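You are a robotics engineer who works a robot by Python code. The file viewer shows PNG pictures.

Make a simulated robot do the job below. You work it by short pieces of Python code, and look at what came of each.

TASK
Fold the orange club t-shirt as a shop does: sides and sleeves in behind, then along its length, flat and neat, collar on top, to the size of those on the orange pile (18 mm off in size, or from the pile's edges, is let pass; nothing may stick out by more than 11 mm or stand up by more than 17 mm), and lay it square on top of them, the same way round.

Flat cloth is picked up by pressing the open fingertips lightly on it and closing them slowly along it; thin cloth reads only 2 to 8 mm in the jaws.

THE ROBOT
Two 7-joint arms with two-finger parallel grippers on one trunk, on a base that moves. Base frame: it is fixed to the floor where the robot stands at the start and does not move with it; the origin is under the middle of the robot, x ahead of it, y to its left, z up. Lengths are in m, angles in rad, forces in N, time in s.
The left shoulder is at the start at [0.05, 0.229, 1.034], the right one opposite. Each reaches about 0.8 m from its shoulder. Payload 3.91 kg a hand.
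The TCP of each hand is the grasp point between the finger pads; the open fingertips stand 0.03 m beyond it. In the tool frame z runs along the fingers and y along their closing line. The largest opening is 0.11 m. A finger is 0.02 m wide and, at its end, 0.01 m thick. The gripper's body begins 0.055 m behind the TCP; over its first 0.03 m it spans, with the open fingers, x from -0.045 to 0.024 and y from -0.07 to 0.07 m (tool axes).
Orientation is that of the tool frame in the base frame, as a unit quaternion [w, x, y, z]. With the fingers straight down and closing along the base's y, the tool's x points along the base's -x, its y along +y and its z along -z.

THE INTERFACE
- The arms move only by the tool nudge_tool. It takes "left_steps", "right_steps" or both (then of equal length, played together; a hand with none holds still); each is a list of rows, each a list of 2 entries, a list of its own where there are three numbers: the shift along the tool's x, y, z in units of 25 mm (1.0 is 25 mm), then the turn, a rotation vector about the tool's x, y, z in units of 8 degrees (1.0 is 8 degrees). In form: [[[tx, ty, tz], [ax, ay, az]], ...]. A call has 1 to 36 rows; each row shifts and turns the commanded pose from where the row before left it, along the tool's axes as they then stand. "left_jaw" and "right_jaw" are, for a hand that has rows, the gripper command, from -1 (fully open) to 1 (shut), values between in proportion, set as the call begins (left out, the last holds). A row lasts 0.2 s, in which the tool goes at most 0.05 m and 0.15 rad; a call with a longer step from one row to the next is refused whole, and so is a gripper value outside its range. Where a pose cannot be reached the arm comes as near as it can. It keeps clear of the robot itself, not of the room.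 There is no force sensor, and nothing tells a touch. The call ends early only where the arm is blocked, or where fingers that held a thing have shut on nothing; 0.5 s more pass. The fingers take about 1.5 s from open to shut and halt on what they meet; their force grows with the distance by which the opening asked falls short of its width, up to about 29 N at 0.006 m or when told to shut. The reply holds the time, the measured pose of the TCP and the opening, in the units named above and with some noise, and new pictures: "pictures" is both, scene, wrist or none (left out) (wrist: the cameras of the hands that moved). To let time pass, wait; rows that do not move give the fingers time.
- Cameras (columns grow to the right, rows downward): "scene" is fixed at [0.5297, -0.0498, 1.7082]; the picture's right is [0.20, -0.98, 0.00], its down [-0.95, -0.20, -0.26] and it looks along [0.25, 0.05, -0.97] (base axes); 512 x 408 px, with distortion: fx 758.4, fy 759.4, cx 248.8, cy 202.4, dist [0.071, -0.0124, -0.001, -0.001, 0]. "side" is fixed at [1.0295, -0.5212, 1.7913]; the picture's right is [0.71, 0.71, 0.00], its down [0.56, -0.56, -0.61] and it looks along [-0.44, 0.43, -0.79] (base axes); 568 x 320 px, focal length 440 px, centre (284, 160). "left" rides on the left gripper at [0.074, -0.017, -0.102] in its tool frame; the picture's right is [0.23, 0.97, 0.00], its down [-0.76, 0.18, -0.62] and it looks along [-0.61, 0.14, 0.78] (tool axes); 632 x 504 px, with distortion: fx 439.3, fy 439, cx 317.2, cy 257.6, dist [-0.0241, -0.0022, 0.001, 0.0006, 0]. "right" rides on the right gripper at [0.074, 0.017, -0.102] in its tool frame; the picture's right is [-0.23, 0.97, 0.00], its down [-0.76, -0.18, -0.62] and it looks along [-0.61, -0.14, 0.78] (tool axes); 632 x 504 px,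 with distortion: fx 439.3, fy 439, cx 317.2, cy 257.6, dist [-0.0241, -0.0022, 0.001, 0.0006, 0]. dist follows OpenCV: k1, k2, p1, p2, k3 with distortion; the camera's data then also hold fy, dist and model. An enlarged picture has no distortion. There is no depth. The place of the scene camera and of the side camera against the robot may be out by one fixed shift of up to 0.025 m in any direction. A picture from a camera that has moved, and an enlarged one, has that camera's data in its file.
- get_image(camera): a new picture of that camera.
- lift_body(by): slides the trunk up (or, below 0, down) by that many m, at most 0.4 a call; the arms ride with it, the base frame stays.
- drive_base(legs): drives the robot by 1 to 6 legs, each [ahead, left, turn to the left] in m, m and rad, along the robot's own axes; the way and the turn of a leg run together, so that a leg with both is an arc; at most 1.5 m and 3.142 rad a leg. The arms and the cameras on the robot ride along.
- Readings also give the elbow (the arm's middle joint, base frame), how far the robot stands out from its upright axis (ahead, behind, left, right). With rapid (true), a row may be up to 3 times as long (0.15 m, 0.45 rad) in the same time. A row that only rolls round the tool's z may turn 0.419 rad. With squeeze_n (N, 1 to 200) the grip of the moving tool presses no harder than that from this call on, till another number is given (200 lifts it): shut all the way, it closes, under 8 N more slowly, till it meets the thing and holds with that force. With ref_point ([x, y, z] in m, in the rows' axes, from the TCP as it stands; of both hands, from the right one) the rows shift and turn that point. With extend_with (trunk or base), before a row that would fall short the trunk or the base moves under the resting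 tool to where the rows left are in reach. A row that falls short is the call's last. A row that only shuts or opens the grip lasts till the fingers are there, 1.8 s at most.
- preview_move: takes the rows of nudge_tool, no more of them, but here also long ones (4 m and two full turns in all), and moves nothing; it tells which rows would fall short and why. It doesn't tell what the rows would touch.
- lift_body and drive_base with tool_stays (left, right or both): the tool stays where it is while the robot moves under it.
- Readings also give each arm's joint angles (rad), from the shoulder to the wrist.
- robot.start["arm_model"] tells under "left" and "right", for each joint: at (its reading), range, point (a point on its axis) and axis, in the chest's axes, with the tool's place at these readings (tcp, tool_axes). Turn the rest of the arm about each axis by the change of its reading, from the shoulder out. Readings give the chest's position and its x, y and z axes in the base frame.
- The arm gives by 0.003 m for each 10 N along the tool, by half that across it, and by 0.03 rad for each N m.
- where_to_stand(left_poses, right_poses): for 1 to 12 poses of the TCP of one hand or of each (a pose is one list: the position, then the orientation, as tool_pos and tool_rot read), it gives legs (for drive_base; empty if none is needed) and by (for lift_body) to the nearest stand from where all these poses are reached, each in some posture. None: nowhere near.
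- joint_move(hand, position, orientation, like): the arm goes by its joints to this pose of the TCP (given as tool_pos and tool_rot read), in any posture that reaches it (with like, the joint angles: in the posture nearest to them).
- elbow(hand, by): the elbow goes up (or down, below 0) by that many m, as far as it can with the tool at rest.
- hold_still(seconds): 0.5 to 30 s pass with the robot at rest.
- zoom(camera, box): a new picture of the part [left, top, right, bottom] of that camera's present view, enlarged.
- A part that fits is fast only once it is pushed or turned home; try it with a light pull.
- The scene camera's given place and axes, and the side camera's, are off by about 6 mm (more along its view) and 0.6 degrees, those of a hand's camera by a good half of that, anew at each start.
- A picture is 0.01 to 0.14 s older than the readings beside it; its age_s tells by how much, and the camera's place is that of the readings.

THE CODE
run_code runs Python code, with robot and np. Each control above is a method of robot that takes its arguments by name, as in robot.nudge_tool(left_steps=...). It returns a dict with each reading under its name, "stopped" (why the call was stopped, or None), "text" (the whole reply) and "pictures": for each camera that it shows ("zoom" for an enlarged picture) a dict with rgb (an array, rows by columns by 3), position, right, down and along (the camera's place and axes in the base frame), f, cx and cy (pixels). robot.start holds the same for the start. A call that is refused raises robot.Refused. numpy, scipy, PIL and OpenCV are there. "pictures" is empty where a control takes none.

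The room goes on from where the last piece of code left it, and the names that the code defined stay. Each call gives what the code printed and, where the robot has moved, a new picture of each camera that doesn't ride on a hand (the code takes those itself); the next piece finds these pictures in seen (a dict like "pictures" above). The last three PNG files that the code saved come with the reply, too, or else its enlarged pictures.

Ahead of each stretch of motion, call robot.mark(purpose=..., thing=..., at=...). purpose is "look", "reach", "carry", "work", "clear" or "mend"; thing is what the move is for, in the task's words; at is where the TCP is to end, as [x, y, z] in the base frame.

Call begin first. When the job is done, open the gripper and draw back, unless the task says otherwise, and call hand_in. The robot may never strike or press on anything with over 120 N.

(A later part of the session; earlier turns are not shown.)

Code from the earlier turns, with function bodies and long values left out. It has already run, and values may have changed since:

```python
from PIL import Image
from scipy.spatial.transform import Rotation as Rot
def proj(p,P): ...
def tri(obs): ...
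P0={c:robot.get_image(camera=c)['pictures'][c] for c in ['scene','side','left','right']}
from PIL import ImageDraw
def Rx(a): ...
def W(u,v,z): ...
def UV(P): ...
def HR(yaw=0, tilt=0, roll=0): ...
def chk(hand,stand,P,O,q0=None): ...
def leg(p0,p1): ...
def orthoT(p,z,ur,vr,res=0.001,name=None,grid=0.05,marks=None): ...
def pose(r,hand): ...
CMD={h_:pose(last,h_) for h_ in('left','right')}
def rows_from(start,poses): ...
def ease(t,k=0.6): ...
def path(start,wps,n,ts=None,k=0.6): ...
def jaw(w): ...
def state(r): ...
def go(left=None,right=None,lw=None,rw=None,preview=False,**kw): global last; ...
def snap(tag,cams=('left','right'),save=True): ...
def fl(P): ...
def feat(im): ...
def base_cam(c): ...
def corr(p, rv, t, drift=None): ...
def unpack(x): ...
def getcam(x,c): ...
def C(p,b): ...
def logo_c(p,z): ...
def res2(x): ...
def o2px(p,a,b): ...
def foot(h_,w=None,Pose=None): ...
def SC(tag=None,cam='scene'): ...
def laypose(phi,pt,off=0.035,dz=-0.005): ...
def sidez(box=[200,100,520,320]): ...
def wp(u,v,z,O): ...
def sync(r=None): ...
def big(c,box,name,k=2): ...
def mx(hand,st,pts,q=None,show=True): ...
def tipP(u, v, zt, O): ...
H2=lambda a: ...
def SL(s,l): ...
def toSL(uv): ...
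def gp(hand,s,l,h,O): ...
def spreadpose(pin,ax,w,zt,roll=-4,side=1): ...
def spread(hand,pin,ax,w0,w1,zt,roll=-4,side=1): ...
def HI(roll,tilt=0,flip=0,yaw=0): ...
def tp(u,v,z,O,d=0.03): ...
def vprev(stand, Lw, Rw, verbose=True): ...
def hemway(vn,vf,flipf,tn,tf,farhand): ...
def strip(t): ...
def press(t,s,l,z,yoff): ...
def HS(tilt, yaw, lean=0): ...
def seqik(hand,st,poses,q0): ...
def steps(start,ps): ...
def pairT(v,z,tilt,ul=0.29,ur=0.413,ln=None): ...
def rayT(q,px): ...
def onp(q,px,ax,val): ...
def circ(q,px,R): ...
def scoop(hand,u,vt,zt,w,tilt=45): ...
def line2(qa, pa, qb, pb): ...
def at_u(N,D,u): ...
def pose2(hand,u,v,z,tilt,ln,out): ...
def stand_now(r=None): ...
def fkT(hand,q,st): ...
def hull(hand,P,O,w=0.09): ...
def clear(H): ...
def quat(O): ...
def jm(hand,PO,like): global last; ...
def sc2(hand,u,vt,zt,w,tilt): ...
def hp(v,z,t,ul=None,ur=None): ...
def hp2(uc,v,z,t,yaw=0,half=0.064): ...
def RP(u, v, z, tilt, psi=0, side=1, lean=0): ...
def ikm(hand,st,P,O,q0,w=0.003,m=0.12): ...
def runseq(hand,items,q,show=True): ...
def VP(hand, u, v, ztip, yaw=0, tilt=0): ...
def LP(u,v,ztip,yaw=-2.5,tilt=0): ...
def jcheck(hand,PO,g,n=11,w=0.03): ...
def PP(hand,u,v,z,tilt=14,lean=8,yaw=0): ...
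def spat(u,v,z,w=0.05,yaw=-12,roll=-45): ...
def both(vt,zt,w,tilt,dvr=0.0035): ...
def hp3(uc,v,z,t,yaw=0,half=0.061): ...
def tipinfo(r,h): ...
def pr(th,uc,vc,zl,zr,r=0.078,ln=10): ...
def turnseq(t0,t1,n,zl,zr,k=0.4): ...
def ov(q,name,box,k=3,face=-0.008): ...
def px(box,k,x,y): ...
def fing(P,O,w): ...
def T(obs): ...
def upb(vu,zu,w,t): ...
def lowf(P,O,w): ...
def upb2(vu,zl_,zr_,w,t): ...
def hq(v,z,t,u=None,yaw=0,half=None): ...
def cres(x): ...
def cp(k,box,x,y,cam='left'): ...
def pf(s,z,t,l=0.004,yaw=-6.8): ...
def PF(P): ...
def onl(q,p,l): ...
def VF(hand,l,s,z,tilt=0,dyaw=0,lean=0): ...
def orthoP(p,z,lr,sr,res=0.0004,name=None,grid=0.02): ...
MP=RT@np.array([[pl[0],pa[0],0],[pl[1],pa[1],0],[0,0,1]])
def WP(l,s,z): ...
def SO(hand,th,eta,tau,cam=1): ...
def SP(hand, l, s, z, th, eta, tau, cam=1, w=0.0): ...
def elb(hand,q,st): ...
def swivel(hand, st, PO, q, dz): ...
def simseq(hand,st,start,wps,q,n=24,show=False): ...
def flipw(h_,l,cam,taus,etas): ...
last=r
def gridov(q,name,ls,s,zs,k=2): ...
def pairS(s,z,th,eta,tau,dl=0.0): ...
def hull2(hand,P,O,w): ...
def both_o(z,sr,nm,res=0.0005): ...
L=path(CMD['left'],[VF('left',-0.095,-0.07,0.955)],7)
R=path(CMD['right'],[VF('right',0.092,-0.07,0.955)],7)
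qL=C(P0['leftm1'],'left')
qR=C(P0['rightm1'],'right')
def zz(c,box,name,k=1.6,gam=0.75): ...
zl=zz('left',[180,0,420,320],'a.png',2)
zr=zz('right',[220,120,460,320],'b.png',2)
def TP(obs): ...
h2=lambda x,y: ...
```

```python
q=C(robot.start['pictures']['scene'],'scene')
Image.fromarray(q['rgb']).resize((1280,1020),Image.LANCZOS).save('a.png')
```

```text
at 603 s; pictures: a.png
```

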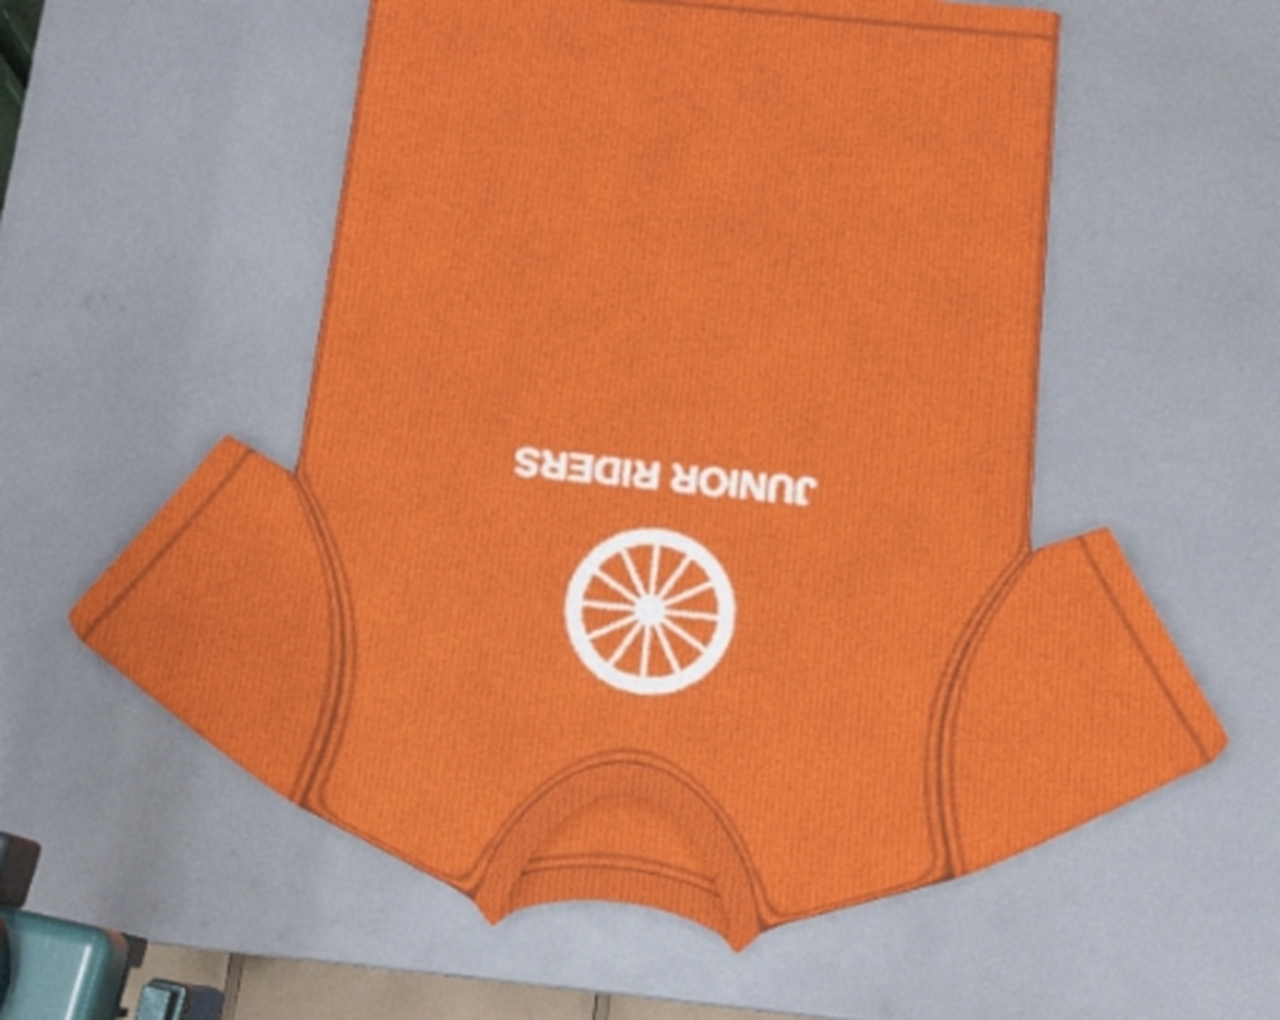

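```python
q=C(robot.start['pictures']['scene'],'scene')
pts={'tipL':(494,924),'tipR':(738,952),'AL':(305,805),'AR':(948,880),'PL':(297,473),'PR':(1030,552),'CtL':(68,620),'CtR':(1229,742),'ClL':(228,435),'ClR':(1106,528),'logo':(650,610),'hemR':(1060,13),'neckF':(623,795),'neckB':(617,900)}
Q={k:onp(q,((v[0]+.5)/2.5-.5,(v[1]+.5)/2.5-.5),2,0.802)[:2] for k,v in pts.items()}
ex=Q['PR']-Q['PL']; ex/=np.linalg.norm(ex); ey=np.array([-ex[1],ex[0]]); o=(Q['tipL']+Q['tipR'])/2
for k,v in Q.items(): print(k,np.round([(v-o)@ex,(v-o)@ey],3))
st=stand_now(); print(st)
print(last['text'])
```

```text
tipL [-0.057  0.   ]
tipR [ 0.057 -0.   ]
AL [-0.153  0.045]
AR [0.152 0.043]
PL [-0.182  0.205]
PR [0.181 0.205]
CtL [-0.279  0.12 ]
CtR [0.28  0.123]
ClL [-0.218  0.221]
ClR [0.217 0.221]
logo [-0.001  0.156]
hemR [0.18  0.498]
neckF [-0.004  0.066]
neckB [-0.001  0.017]
(np.float64(0.5612405063996373), np.float64(-0.19151938276915648), np.float64(-11.437912629805595), np.float64(1.1591))
time: 603.2
left_tool_pos: [1.1072, -0.0877, 0.9843]
left_tool_rot: [0.003, 0.018, 1.0, 0.003]
left_width: 0.1
left_joint angles: [1.428, 0.503, -1.353, 1.834, 1.484, -1.738, -0.204]
left_elbow: [0.8171, -0.1569, 1.123]
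right_tool_pos: [1.295, -0.0956, 0.9865]
right_tool_rot: [0.0, 1.0, -0.019, 0.0]
right_width: 0.1002
right_joint angles: [1.405, 0.569, -1.312, 1.831, 1.477, -1.768, -0.393]
right_elbow: [1.5539, -0.2369, 1.12]
left joints allow a turn about the tool's z of: [2.793, -3.142]
right joints allow a turn about the tool's z of: [3.316, -2.618]
trunk travel left (down, up): [-0.379, 0.124]
robot x, y, heading: [1.1459, -0.5204, 1.473]
stands out: [0.5, 0.3, 0.42, 0.44]
chest position: [1.146, -0.5184, 1.1591]
chest axes: [[0.0939, 0.9956, -0.0001], [-0.9956, 0.0939, 0.0], [0.0, 0.0001, 1.0]]
at 603 s; pictures: none, as the robot has not moved
```

```python
for nm,a,b in [('stitch 1',(620,722),(500,318)),('stitch 2',(678,795),(345,262)),('stitch low',(700,955),(145,245)),('cuff mid',(730,770),(305,355)),('dent',(520,745),(735,148))]:
    X,e=tri([(zl,h2(*a)),(zr,h2(*b))]); print(nm,PF(UV(X)).round(4),e)
qc={h:np.array(last[h+'_joint angles']) for h in('left','right')}
for zc in(1.159,1.10,1.05):
  st2=(st[0],st[1],st[2],zc)
  for s_ in(0.135,0.16):
    for th,eta in((0,15),(0,30),(20,25)):
        out=[]
        for tau in(0,10,20):
            es=[]
            for h,l in(('left',-0.03),('right',0.024)):
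                q_,e,ez,dq=simseq(h,st2,CMD[h],[SP(h,l,0.0,1.0,80,0,tau,-1),SP(h,l,s_,0.885,th,eta,tau,-1)],qc[h],n=10)
                q2,e=ikm(h,st2,*SP(h,l,s_,0.885,th,eta,tau,-1),q_)
                es.append((round(e,3),round(elb(h,q2,st2)[2],2),round(q2[3],2)))
            out.append(es)
        print(zc,s_,th,eta,[[tuple(float(x) for x in a) for a in o] for o in out])
```

```text
stitch 1 [ 0.0197 -0.0535  0.8201] [0.0038, 0.0038]
stitch 2 [ 0.0351 -0.0359  0.8243] [0.0037, 0.0037]
stitch low [ 0.0583 -0.0227  0.8556] [0.0061, 0.0061]
cuff mid [ 0.0236 -0.0263  0.8258] [0.003, 0.003]
dent [ 0.0347 -0.0824  0.8158] [0.003, 0.003]
1.159 0.135 0 15 [[(0.001, 1.05, 0.16), (0.022, 1.05, 0.15)], [(0.0, 1.0, 0.8), (0.0, 1.02, 0.49)], [(0.0, 0.99, 1.07), (0.0, 1.0, 0.89)]]
1.159 0.135 0 30 [[(0.0, 1.04, 0.57), (0.007, 1.07, 0.15)], [(0.0, 1.03, 0.95), (0.0, 1.04, 0.74)], [(0.0, 1.04, 1.18), (0.0, 1.03, 1.04)]]
1.159 0.135 20 25 [[(0.0, 1.01, 0.84), (0.0, 1.03, 0.58)], [(0.0, 0.99, 1.07), (0.0, 1.0, 0.89)], [(0.0, 0.99, 1.23), (0.0, 0.98, 1.09)]]
1.159 0.16 0 15 [[(0.021, 1.05, 0.15), (0.042, 1.05, 0.15)], [(0.0, 1.02, 0.51), (0.011, 1.05, 0.15)], [(0.0, 0.99, 0.89), (0.0, 1.01, 0.65)]]
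1.159 0.16 0 30 [[(0.008, 1.07, 0.15), (0.028, 1.08, 0.15)], [(0.0, 1.04, 0.72), (0.0, 1.06, 0.36)], [(0.0, 1.04, 1.02), (0.0, 1.03, 0.84)]]
1.159 0.16 20 25 [[(0.0, 1.03, 0.57), (0.007, 1.06, 0.15)], [(0.0, 1.0, 0.89), (0.0, 1.02, 0.65)], [(0.0, 0.98, 1.08), (0.0, 0.99, 0.91)]]
1.1 0.135 0 15 [[(0.0, 0.98, 0.61), (0.007, 1.02, 0.15)], [(0.0, 0.95, 0.97), (0.0, 0.97, 0.75)], [(0.0, 0.95, 1.21), (0.0, 0.96, 1.06)]]
1.1 0.135 0 30 [[(0.0, 1.0, 0.74), (0.0, 1.03, 0.38)], [(0.0, 0.99, 1.06), (0.0, 1.0, 0.88)], [(0.0, 0.99, 1.28), (0.0, 0.99, 1.15)]]
1.1 0.135 20 25 [[(0.0, 0.97, 0.99), (0.0, 0.98, 0.77)], [(0.0, 0.95, 1.2), (0.0, 0.96, 1.04)], [(0.0, 0.95, 1.36), (0.0, 0.95, 1.23)]]
1.1 0.16 0 15 [[(0.006, 1.02, 0.15), (0.027, 1.02, 0.15)], [(0.0, 0.97, 0.76), (0.0, 1.0, 0.38)], [(0.0, 0.96, 1.05), (0.0, 0.96, 0.86)]]
1.1 0.16 0 30 [[(0.0, 1.03, 0.34), (0.017, 1.05, 0.15)], [(0.0, 1.0, 0.86), (0.0, 1.01, 0.61)], [(0.0, 0.99, 1.13), (0.0, 1.0, 0.97)]]
1.1 0.16 20 25 [[(0.0, 0.98, 0.77), (0.0, 1.01, 0.42)], [(0.0, 0.96, 1.03), (0.0, 0.97, 0.84)], [(0.0, 0.95, 1.22), (0.0, 0.95, 1.07)]]
1.05 0.135 0 15 [[(0.0, 0.94, 0.74), (0.0, 0.98, 0.32)], [(0.0, 0.92, 1.07), (0.0, 0.94, 0.86)], [(0.0, 0.92, 1.3), (0.0, 0.92, 1.14)]]
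1.05 0.135 0 30 [[(0.0, 0.97, 0.81), (0.0, 0.99, 0.51)], [(0.0, 0.95, 1.11), (0.0, 0.97, 0.94)], [(0.0, 0.95, 1.33), (0.0, 0.96, 1.2)]]
1.05 0.135 20 25 [[(0.0, 0.94, 1.06), (0.0, 0.95, 0.86)], [(0.0, 0.92, 1.27), (0.0, 0.93, 1.12)], [(0.0, 0.92, 1.43), (0.0, 0.92, 1.31)]]
1.05 0.16 0 15 [[(0.0, 0.97, 0.36), (0.018, 0.99, 0.15)], [(0.0, 0.93, 0.87), (0.0, 0.95, 0.59)], [(0.0, 0.92, 1.14), (0.0, 0.93, 0.96)]]
1.05 0.16 0 30 [[(0.0, 0.99, 0.49), (0.012, 1.02, 0.15)], [(0.0, 0.96, 0.92), (0.0, 0.98, 0.7)], [(0.0, 0.96, 1.18), (0.0, 0.96, 1.03)]]
1.05 0.16 20 25 [[(0.0, 0.95, 0.85), (0.0, 0.97, 0.58)], [(0.0, 0.93, 1.11), (0.0, 0.94, 0.93)], [(0.0, 0.92, 1.3), (0.0, 0.92, 1.15)]]
at 603 s; pictures: none, as the robot has not moved
```

```python
robot.mark(purpose='mend',thing='right sleeve of the orange t-shirt',at=list(VF('right',0.029,-0.070,0.807,0,-59,8)[0]))
Lh=VF('left',-0.125,-0.075,0.935,10,0,15); Rh=VF('right',0.029,-0.070,0.845,0,-59,8)
L=path(CMD['left'],[Lh],11); R=path(CMD['right'],[VF('right',0.05,-0.072,0.91,0,-40,6),Rh],11)
print(steps(CMD['left'],L),steps(CMD['right'],R))
go(L,R,preview=True)
for h,p in(('left',Lh),('right',Rh)): 
    H=PF(hull2(h,*p,0.05)); print(h,H.min(0).round(3),H.max(0).round(3))
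```

```text
(np.float64(0.0054), 0.038) (np.float64(0.0173), 0.144)
every row is in reach
left [-0.256 -0.165  0.926] [-0.104 -0.019  1.071]
right [-0.048 -0.188  0.844] [ 0.109 -0.006  0.993]
at 603 s; pictures: scene, side
```

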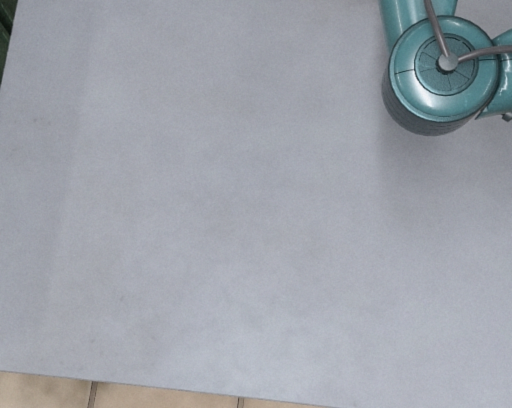

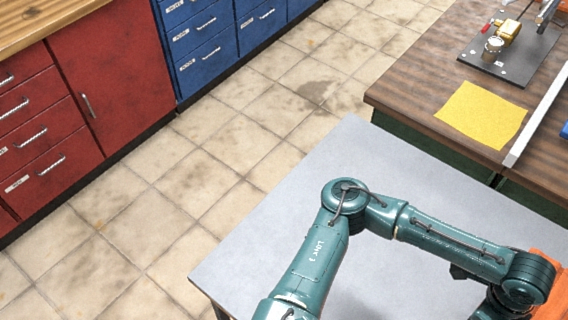

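```python
def look(tag,cams=('left','right'),k=2,gam=0.85):
    global qL,qR
    snap(tag,save=False)
    qL=C(P0['left'+tag],'left'); qR=C(P0['right'+tag],'right')
    for c in cams:
        a=(255*(P0[c+tag]['rgb']/255.)**gam).astype('u1')
        Image.fromarray(a).resize((632*k,504*k),Image.LANCZOS).save(c+'.png')
r=go(L,R,lw=0.055,rw=0.05)
look('m2')
```

```text
left uvz [0.5298 0.2365 0.9631] err mm [-0.3 -0.5 -0.4] rot 0.3 w 0.0549 q [ 1.27  0.81 -1.28  2.11  1.34 -1.43 -0.28]
right uvz [0.6926 0.2183 0.8755] err mm [-0.6 -1.4  0.8] rot 0.3 w 0.0497 q [ 1.17  0.46 -1.41  1.83  1.12 -1.54  0.73]
t 605.9 stopped None chest [ 0.5614 -0.1912  1.1582]
["left joints allow a turn about the tool's z of: [2.618, -3.316]", "right joints allow a turn about the tool's z of: [2.618, -3.84]"]
at 606 s; pictures: scene, side, left.png, right.png
```

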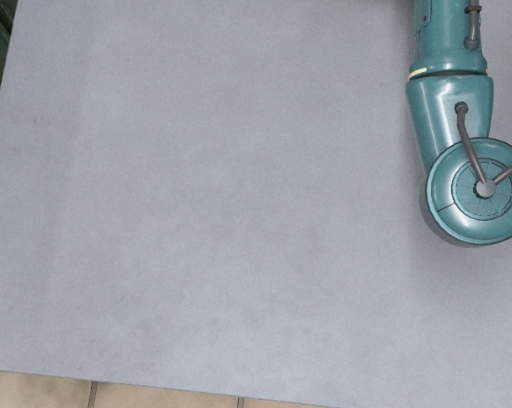

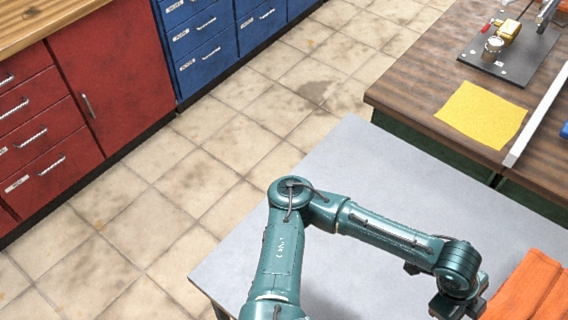

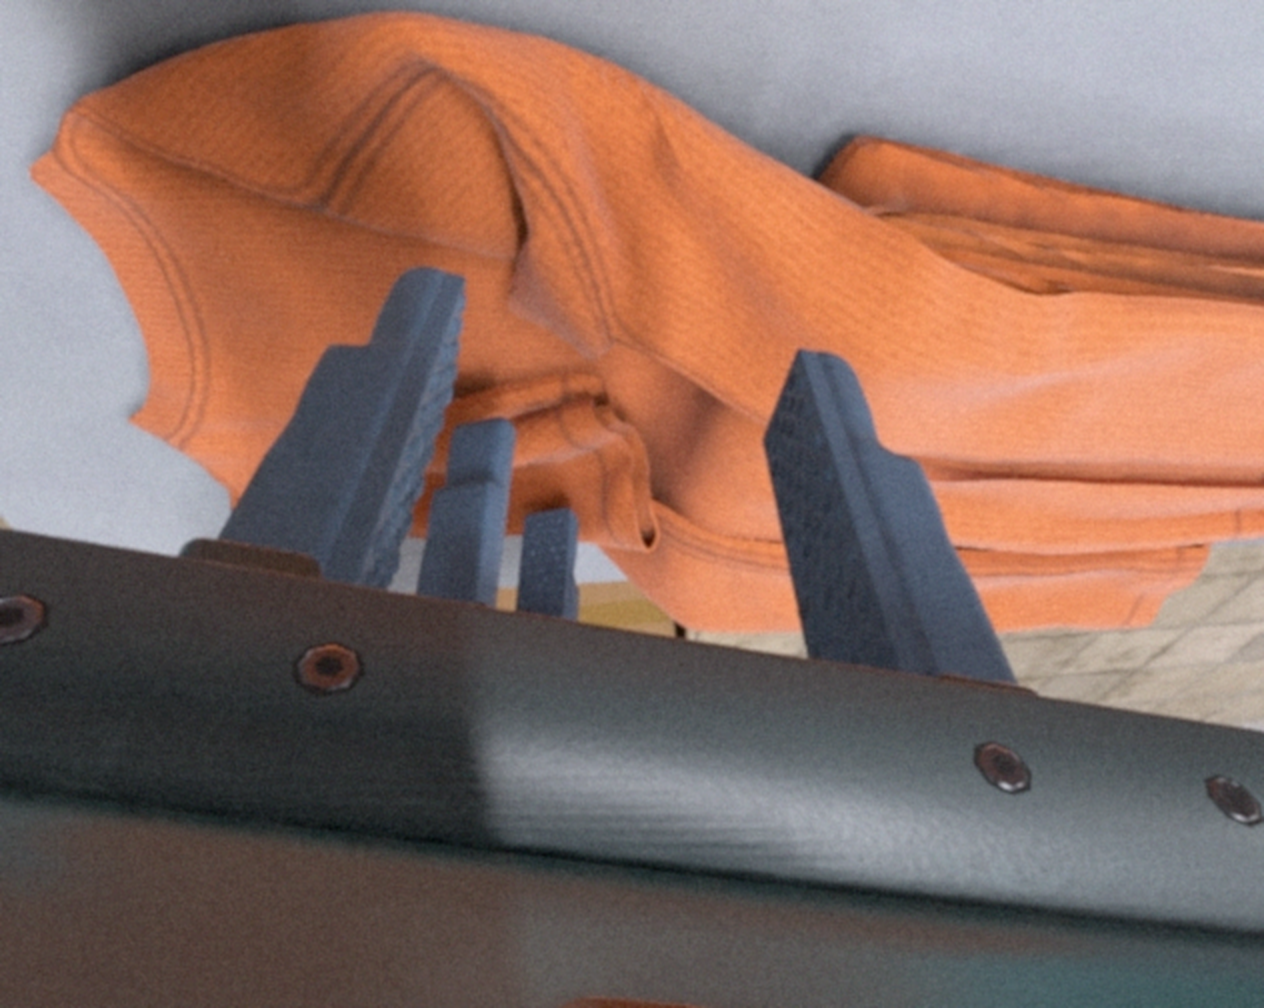

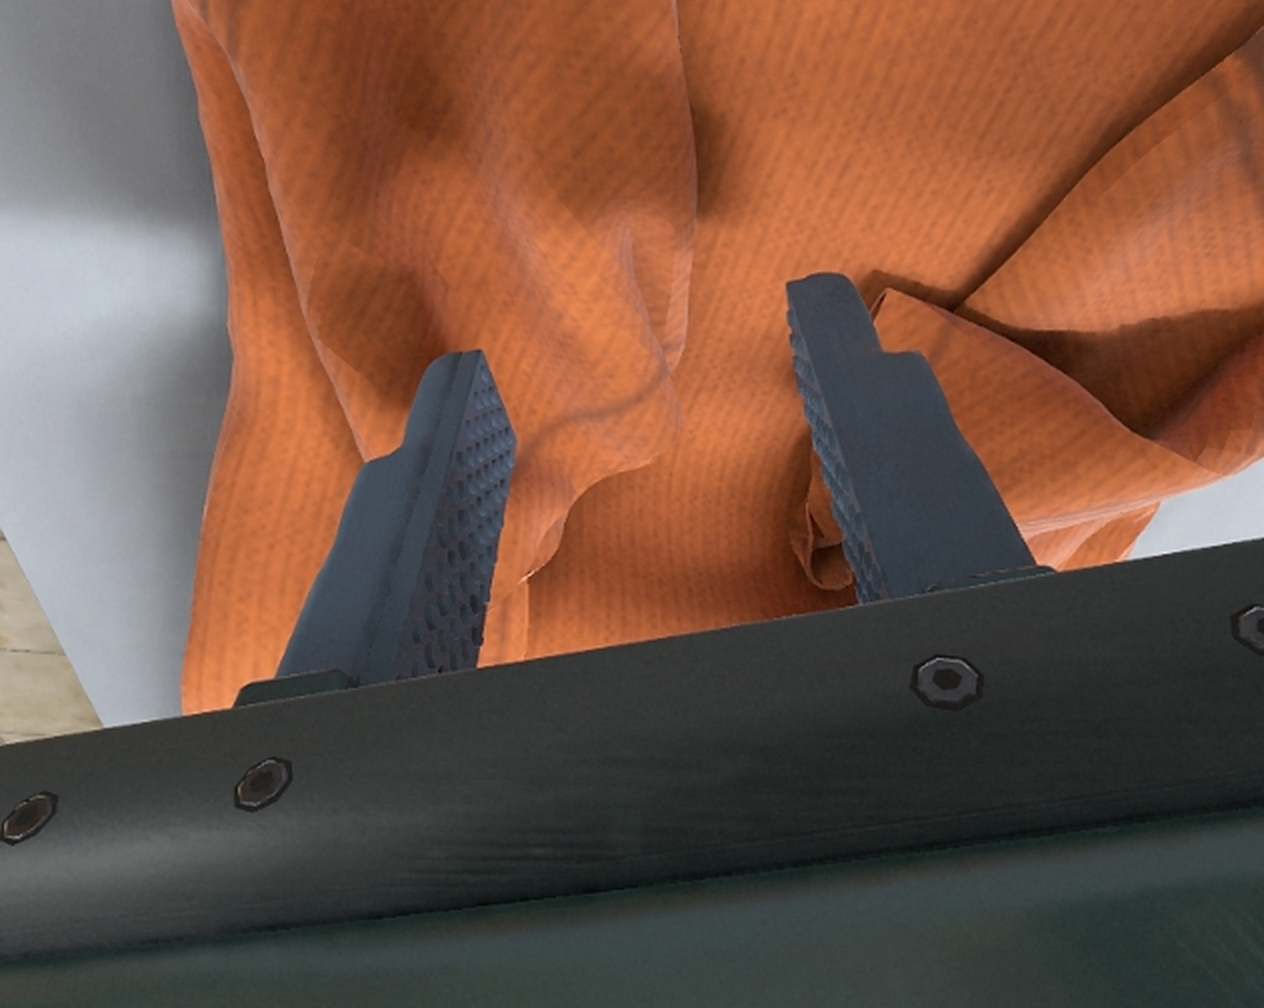

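```python
def fing_ov(q,P,O,w,name,k=2,extra=None):
    im=Image.fromarray((255*(q['rgb']/255.)**0.85).astype('u1')).resize((q['rgb'].shape[1]*k,q['rgb'].shape[0]*k),Image.LANCZOS); d=ImageDraw.Draw(im)
    for sg in(-1,1):
        c=np.array([P+O@np.array([x,sg*(w/2+y),0.03]) for x,y in((-.01,0),(.01,0),(.01,.01),(-.01,.01),(-.01,0))])
        d.line([tuple(p*k) for p in proj(q,c)],fill=(0,255,0),width=2)
    for e in extra or []:
        p=proj(q,np.array([WP(*e)]))[0]*k; d.ellipse([p[0]-4,p[1]-4,p[0]+4,p[1]+4],outline=(0,0,255),width=2)
    im.save(name)
G=VF('right',0.029,-0.067,0.8075,0,-59,8)
fing_ov(qR,*G,0.045,'a.png',extra=[(0.0043,-0.0429,0.8171),(-0.0242,-0.0801,0.8094),(0.035,-0.0359,0.8243)])
def TP2(obs):
    X,e=tri(obs); return PF(UV(X)).round(4),e
print('L Ct',TP2([(zr,h2(345,740)),(qR,h2(815,585))]),TP2([(zr,h2(388,765)),(qR,h2(845,587))]))
print('Z',TP2([(zr,h2(765,490)),(qR,h2(885,288))]))
print('R Ct',TP2([(zr,h2(477,410)),(qR,h2(678,440))]))
```

```text
L Ct (array([-0.0364, -0.0121,  0.8341]), [0.0008, 0.0008]) (array([-0.0401, -0.018 ,  0.838 ]), [0.0002, 0.0002])
Z (array([-0.0218, -0.0806,  0.8123]), [0.0003, 0.0003])
R Ct (array([ 0.0117, -0.0446,  0.8302]), [0.0003, 0.0003])
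at 606 s; pictures: a.png
```

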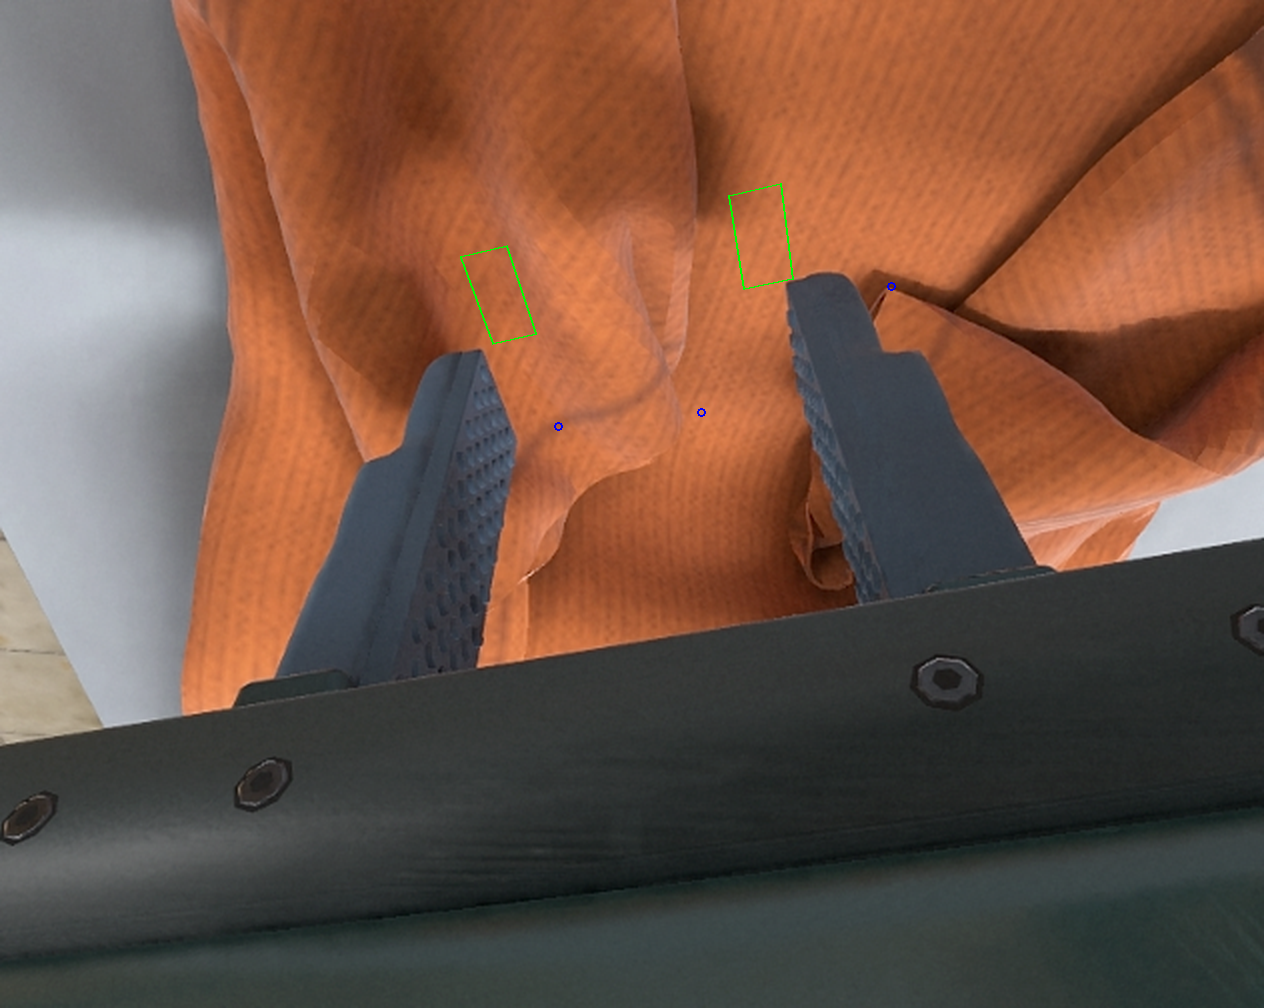

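```python
def VG(hand,l,s,z,dyaw=0,lean=0,tilt=0):
    # yaw about the vertical first, then lean about s (fingers inward if >0), then tilt about l (fingers away if >0)
    O0=VF(hand,0,0,0.9,0,dyaw,0)[1]; sg=1 if hand=='left' else -1
    Rl=Rot.from_rotvec(MP[:,0]*np.radians(tilt)).as_matrix()@Rot.from_rotvec(MP[:,1]*np.radians(-sg*lean)).as_matrix()
    O=Rl@O0; return (WP(l,s,z)-O[:,2]*0.03,O)
print((MP.T@VG('left',0,0,.9,0,30,0)[1][:,2]).round(2),(MP.T@VG('right',0,0,.9,0,30,0)[1][:,2]).round(2),(MP.T@VG('left',0,0,.9,0,0,30)[1][:,2]).round(2))
G=VF('right',0.030,-0.063,0.8105,0,-59,8)
robot.mark(purpose='mend',thing='right sleeve of the orange t-shirt',at=list(G[0]))
R=path(CMD['right'],[G],4); r=go(None,R)
r=go(None,[G],rw=0.0)
print(r['right_width'])
look('m3',cams=('right',))
```

```text
[ 0.5   0.   -0.87] [-0.5  -0.   -0.87] [ 0.    0.5  -0.87]
left uvz [0.5299 0.2366 0.9633] err mm [-0.2 -0.4 -0.2] rot 0.3 w 0.0549 q [ 1.28  0.81 -1.28  2.11  1.34 -1.44 -0.28]
right uvz [0.6947 0.2254 0.8409] err mm [-0.5 -1.   0.7] rot 0.3 w 0.0497 q [ 1.12  0.45 -1.44  1.76  1.07 -1.47  0.69]
t 607.1 stopped None chest [ 0.5613 -0.1912  1.1582]
["right joints allow a turn about the tool's z of: [2.967, -3.84]"]
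left uvz [0.5298 0.2366 0.9632] err mm [-0.3 -0.4 -0.3] rot 0.3 w 0.0549 q [ 1.28  0.81 -1.28  2.11  1.34 -1.44 -0.28]
right uvz [0.6946 0.2254 0.8414] err mm [-0.6 -1.   1.2] rot 0.3 w 0.0049 q [ 1.12  0.45 -1.44  1.76  1.07 -1.47  0.69]
t 608.4 stopped None chest [ 0.5613 -0.1912  1.1582]
["right joints allow a turn about the tool's z of: [2.967, -3.84]"]
0.0049
at 608 s; pictures: scene, side, right.png
```

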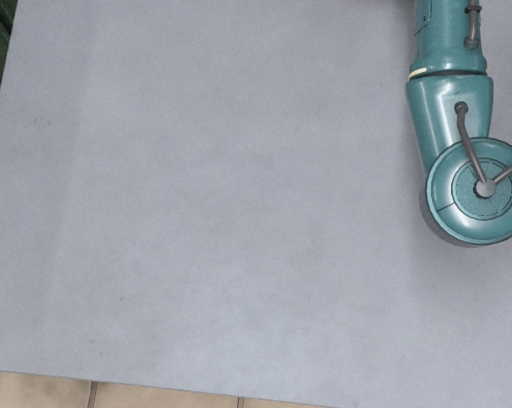

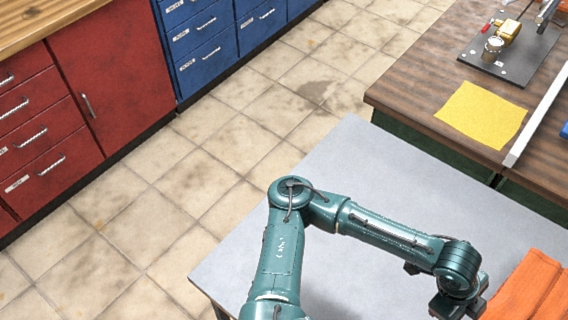

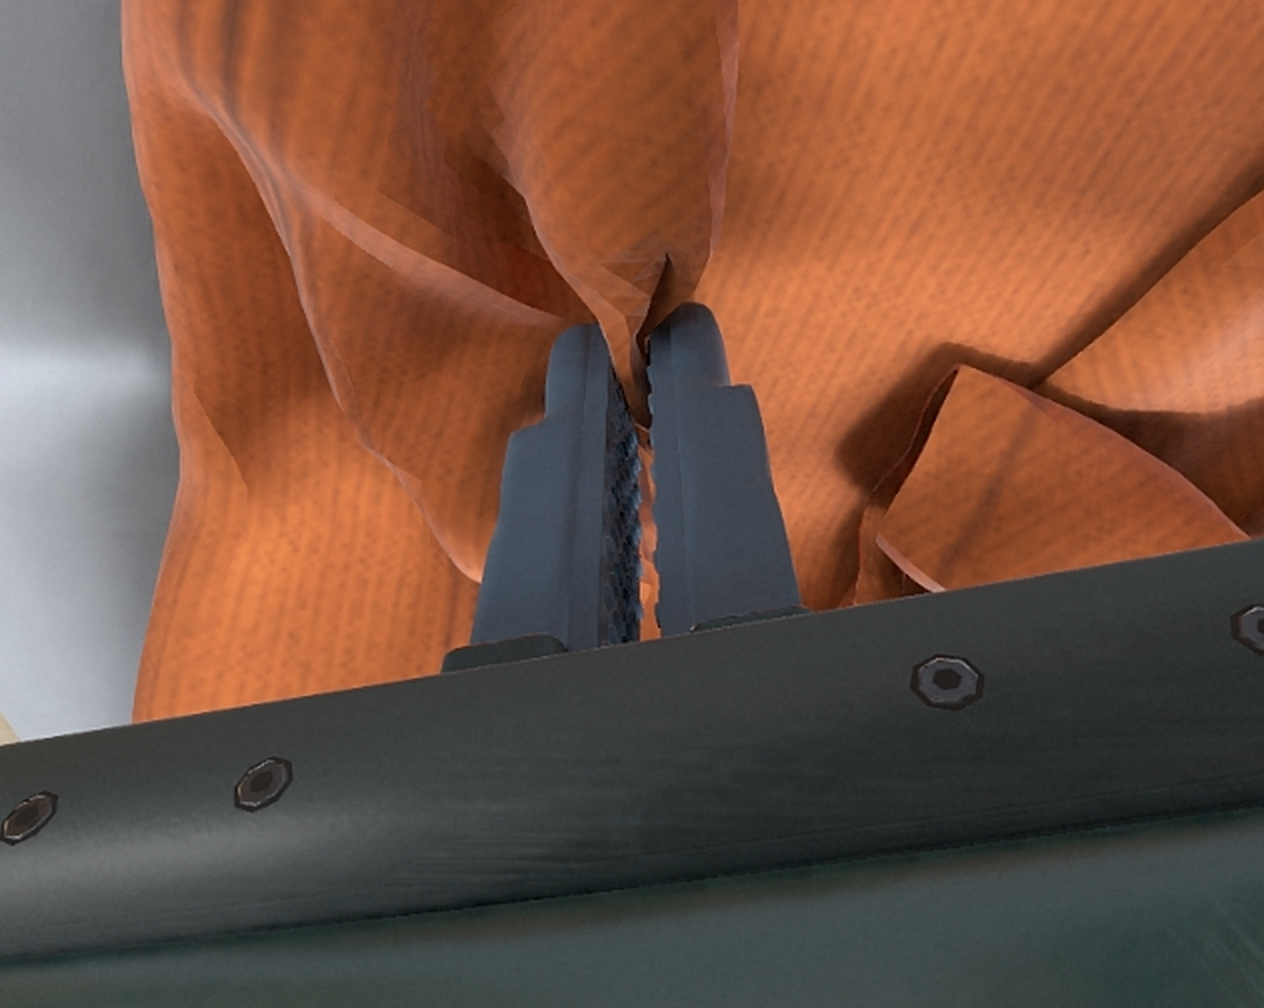

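```python
RH=VG('right',0.120,-0.095,0.925,-62,22,5)
robot.mark(purpose='mend',thing='right sleeve of the orange t-shirt',at=list(RH[0]))
R=path(CMD['right'],[VG('right',0.045,-0.070,0.862,-60,8,6),VG('right',0.085,-0.085,0.908,-61,16,5),RH],9)
print(steps(CMD['right'],R))
r=go(None,R)
look('m4')
```

```text
(np.float64(0.0241), 0.051)
left uvz [0.5298 0.2365 0.9632] err mm [-0.3 -0.5 -0.3] rot 0.3 w 0.0549 q [ 1.28  0.81 -1.28  2.11  1.34 -1.44 -0.28]
right uvz [0.7885 0.1804 0.9538] err mm [-0.3 -1.3  1.1] rot 0.3 w 0.0048 q [ 1.12  0.93 -1.13  2.05  1.51 -1.39  0.48]
t 610.6 stopped None chest [ 0.5615 -0.1913  1.1583]
["right joints allow a turn about the tool's z of: [2.443, -3.491]"]
at 611 s; pictures: scene, side, left.png, right.png
```

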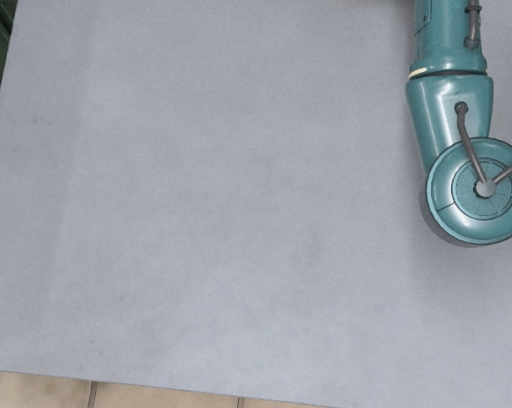

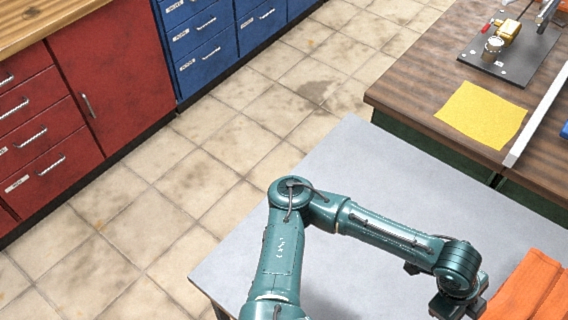

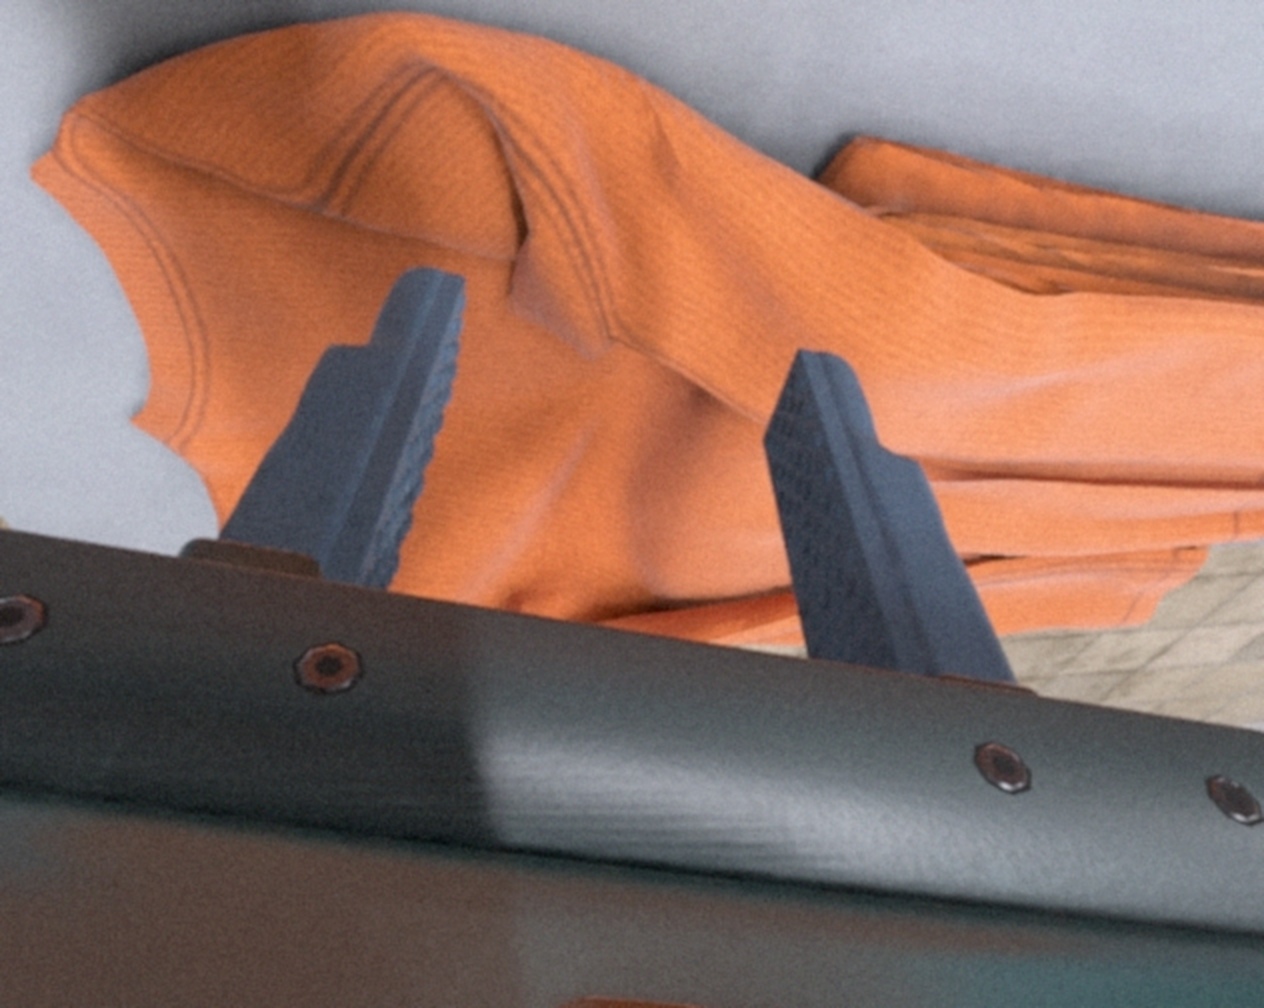

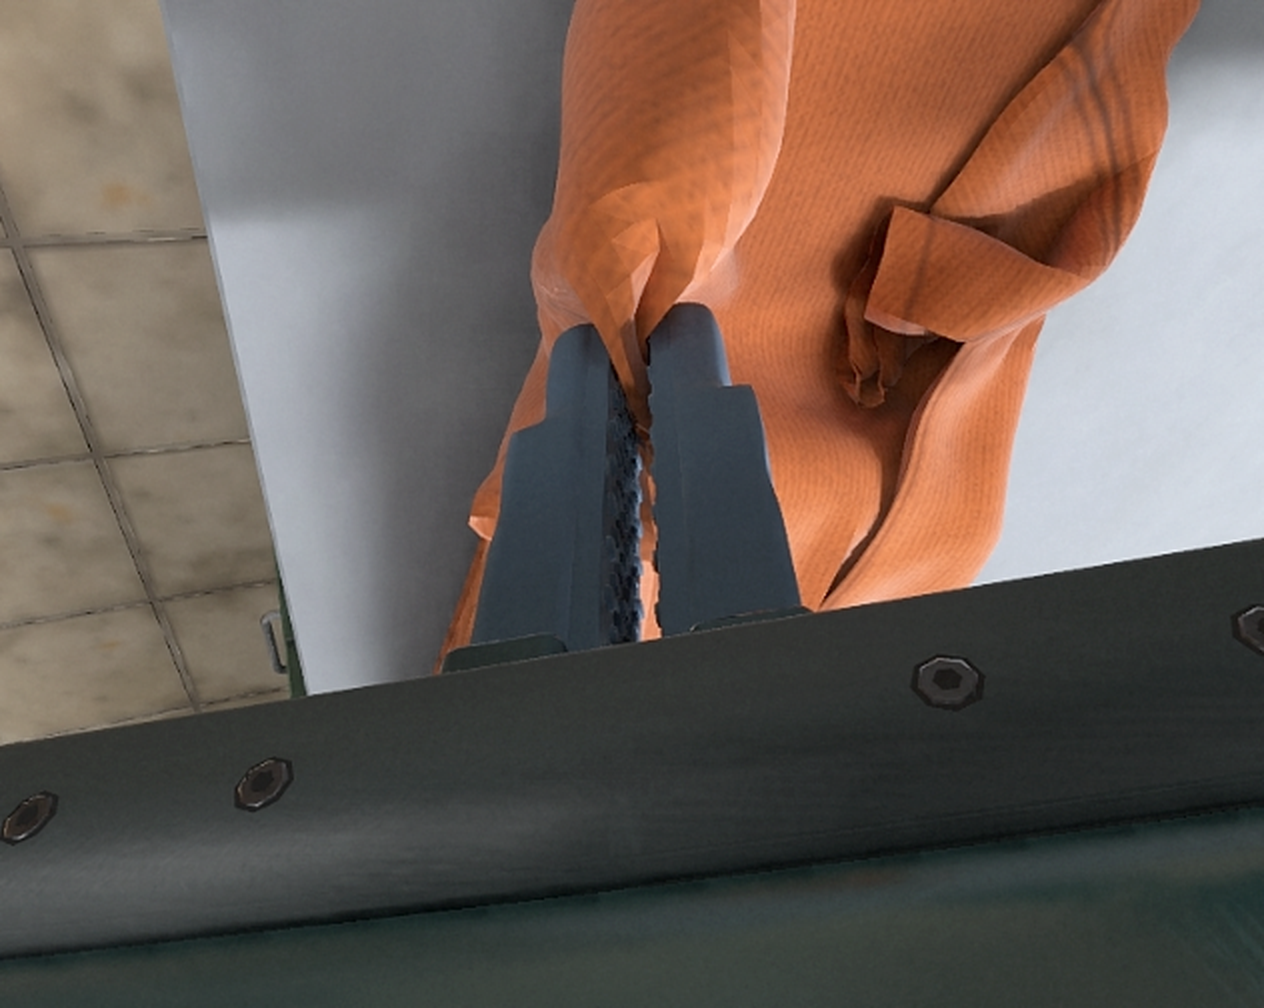

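```python
zr2=zz('right',[395,85,545,245],'a.png',2)
```

```text
a.png (1264, 1008)
at 611 s; pictures: a.png
```

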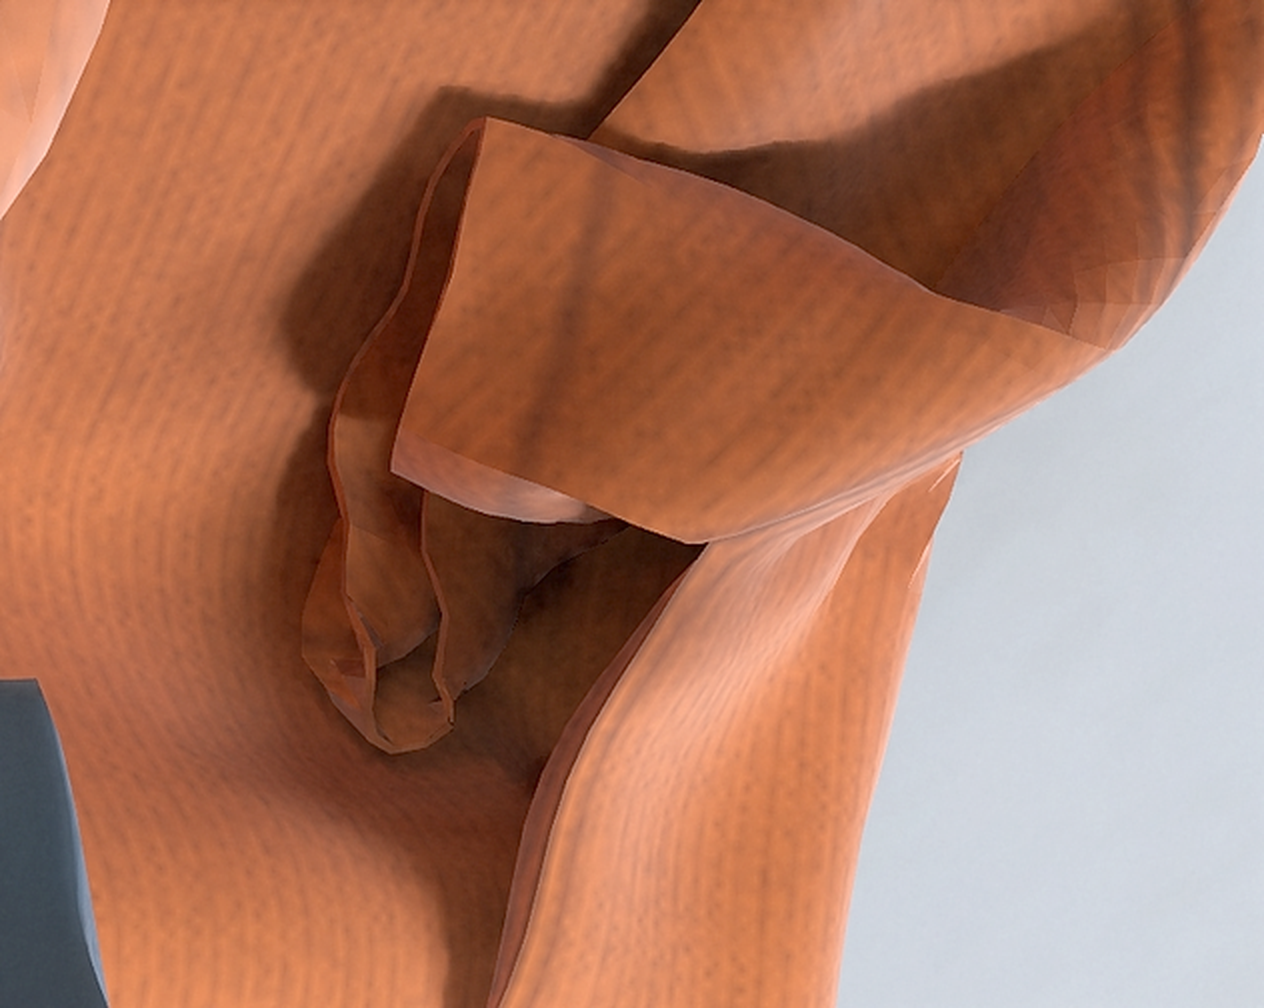

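```python
for nm,a,b in [('tip',(390,750),(343,745)),('tip in',(452,722),(388,765)),('nub',(303,650),(355,640)),('outer wall',(372,660),(403,672)),('outer wall2',(342,520),(460,605)),('outer3',(355,365),(515,548)),('inner wall',(423,545),(478,660)),('Cl',(393,465),(528,597)),('Z',(485,120),(765,490)),('P',(705,542),(632,803))]:
    print(nm,TP2([(zr2,h2(*a)),(zr,h2(*b))]))
# flap edge by epipolar matching between left view and this view
eL=[(610,337),(680,377),(760,420)]
eR=np.array([(705,545),(640,640),(575,730),(540,830),(505,980)])
for p in eL:
    best=None
    for t in np.linspace(0,len(eR)-1,200):
        i=min(int(t),len(eR)-2); x=eR[i]+(t-i)*(eR[i+1]-eR[i]); X,e=tri([(qL,h2(*p)),(zr2,h2(*x))])
        if best is None or e[0]<best[1][0]: best=(X,e)
    print('edge',PF(UV(best[0])).round(4),best[1])
```

```text
tip (array([-0.0394, -0.0107,  0.8321]), [0.0004, 0.0004])
tip in (array([-0.0432, -0.017 ,  0.8345]), [0.0001, 0.0001])
nub (array([-0.0317, -0.0144,  0.8176]), [0.0004, 0.0004])
outer wall (array([-0.0294, -0.0231,  0.8308]), [0.0002, 0.0002])
outer wall2 (array([-0.0312, -0.031 ,  0.8138]), [0.0, 0.0])
outer3 (array([-0.0391, -0.0392,  0.7928]), [0.0019, 0.0019])
inner wall (array([-0.0376, -0.0327,  0.8208]), [0.0004, 0.0004])
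Cl (array([-0.0282, -0.0426,  0.8197]), [0.0002, 0.0002])
Z (array([-0.0228, -0.0807,  0.8121]), [0.0005, 0.0005])
P (array([-0.0473, -0.0535,  0.8484]), [0.0001, 0.0001])
edge [-0.0487 -0.053   0.8475] [0.0004, 0.0004]
edge [-0.0403 -0.0298  0.8534] [0.0, 0.0]
edge [-0.0375 -0.0047  0.8664] [0.0, 0.0]
at 611 s; pictures: none, as the robot has not moved
```

```python
def hgap(pl_,pr_):
    # rough distance between the two hands (capsules along the tool axes + hull corners)
    def pts(h,P,O):
        a=[P+O@np.array([x,y,z]) for x in(-.045,.024) for y in(-.07,0,.07) for z in(-.055,-.085,-.12)]
        a+=[P+O@np.array([0.05*np.cos(t),0.05*np.sin(t),z]) for t in np.arange(0,6.28,.5) for z in(-.15,-.19,-.23,-.27)]
        a+=[P+O@np.array([x,y,z]) for x in(-.01,.01) for y in(-.025,.025) for z in(.03,0,-.03)]
        a+=[P+O@np.array([0.074+x,(-1 if h=='left' else 1)*0.017+y,-0.102+z]) for x in(-.02,.02) for y in(-.02,.02) for z in(-.025,.012)]
        return np.array(a)
    A=pts('left',*pl_); B=pts('right',*pr_); return round(float(np.linalg.norm(A[:,None]-B[None],axis=2).min()),3)
g0=VG('left',-0.009,-0.028,0.880,90,8,10); g1=VG('left',-0.009,-0.026,0.843,90,6,10); g2=VG('left',-0.037,-0.026,0.842,90,2,10); g3=VG('left',-0.037,-0.026,0.817,90,0,10)
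print([hgap(g,CMD['right']) for g in(g0,g1,g2,g3)])
L=path(CMD['left'],[VG('left',-0.06,-0.05,0.925,50,12,10),g0],16,k=0.4); print(steps(CMD['left'],L),min(hgap(p,CMD['right']) for p in L))
go(L,None,preview=True)
fing_ov(zr2,*g3,0.035,'a.png')
```

```text
[0.04, 0.055, 0.07, 0.067]
(np.float64(0.0108), 0.125) 0.04
every row is in reach
at 611 s; pictures: scene, side, a.png
```

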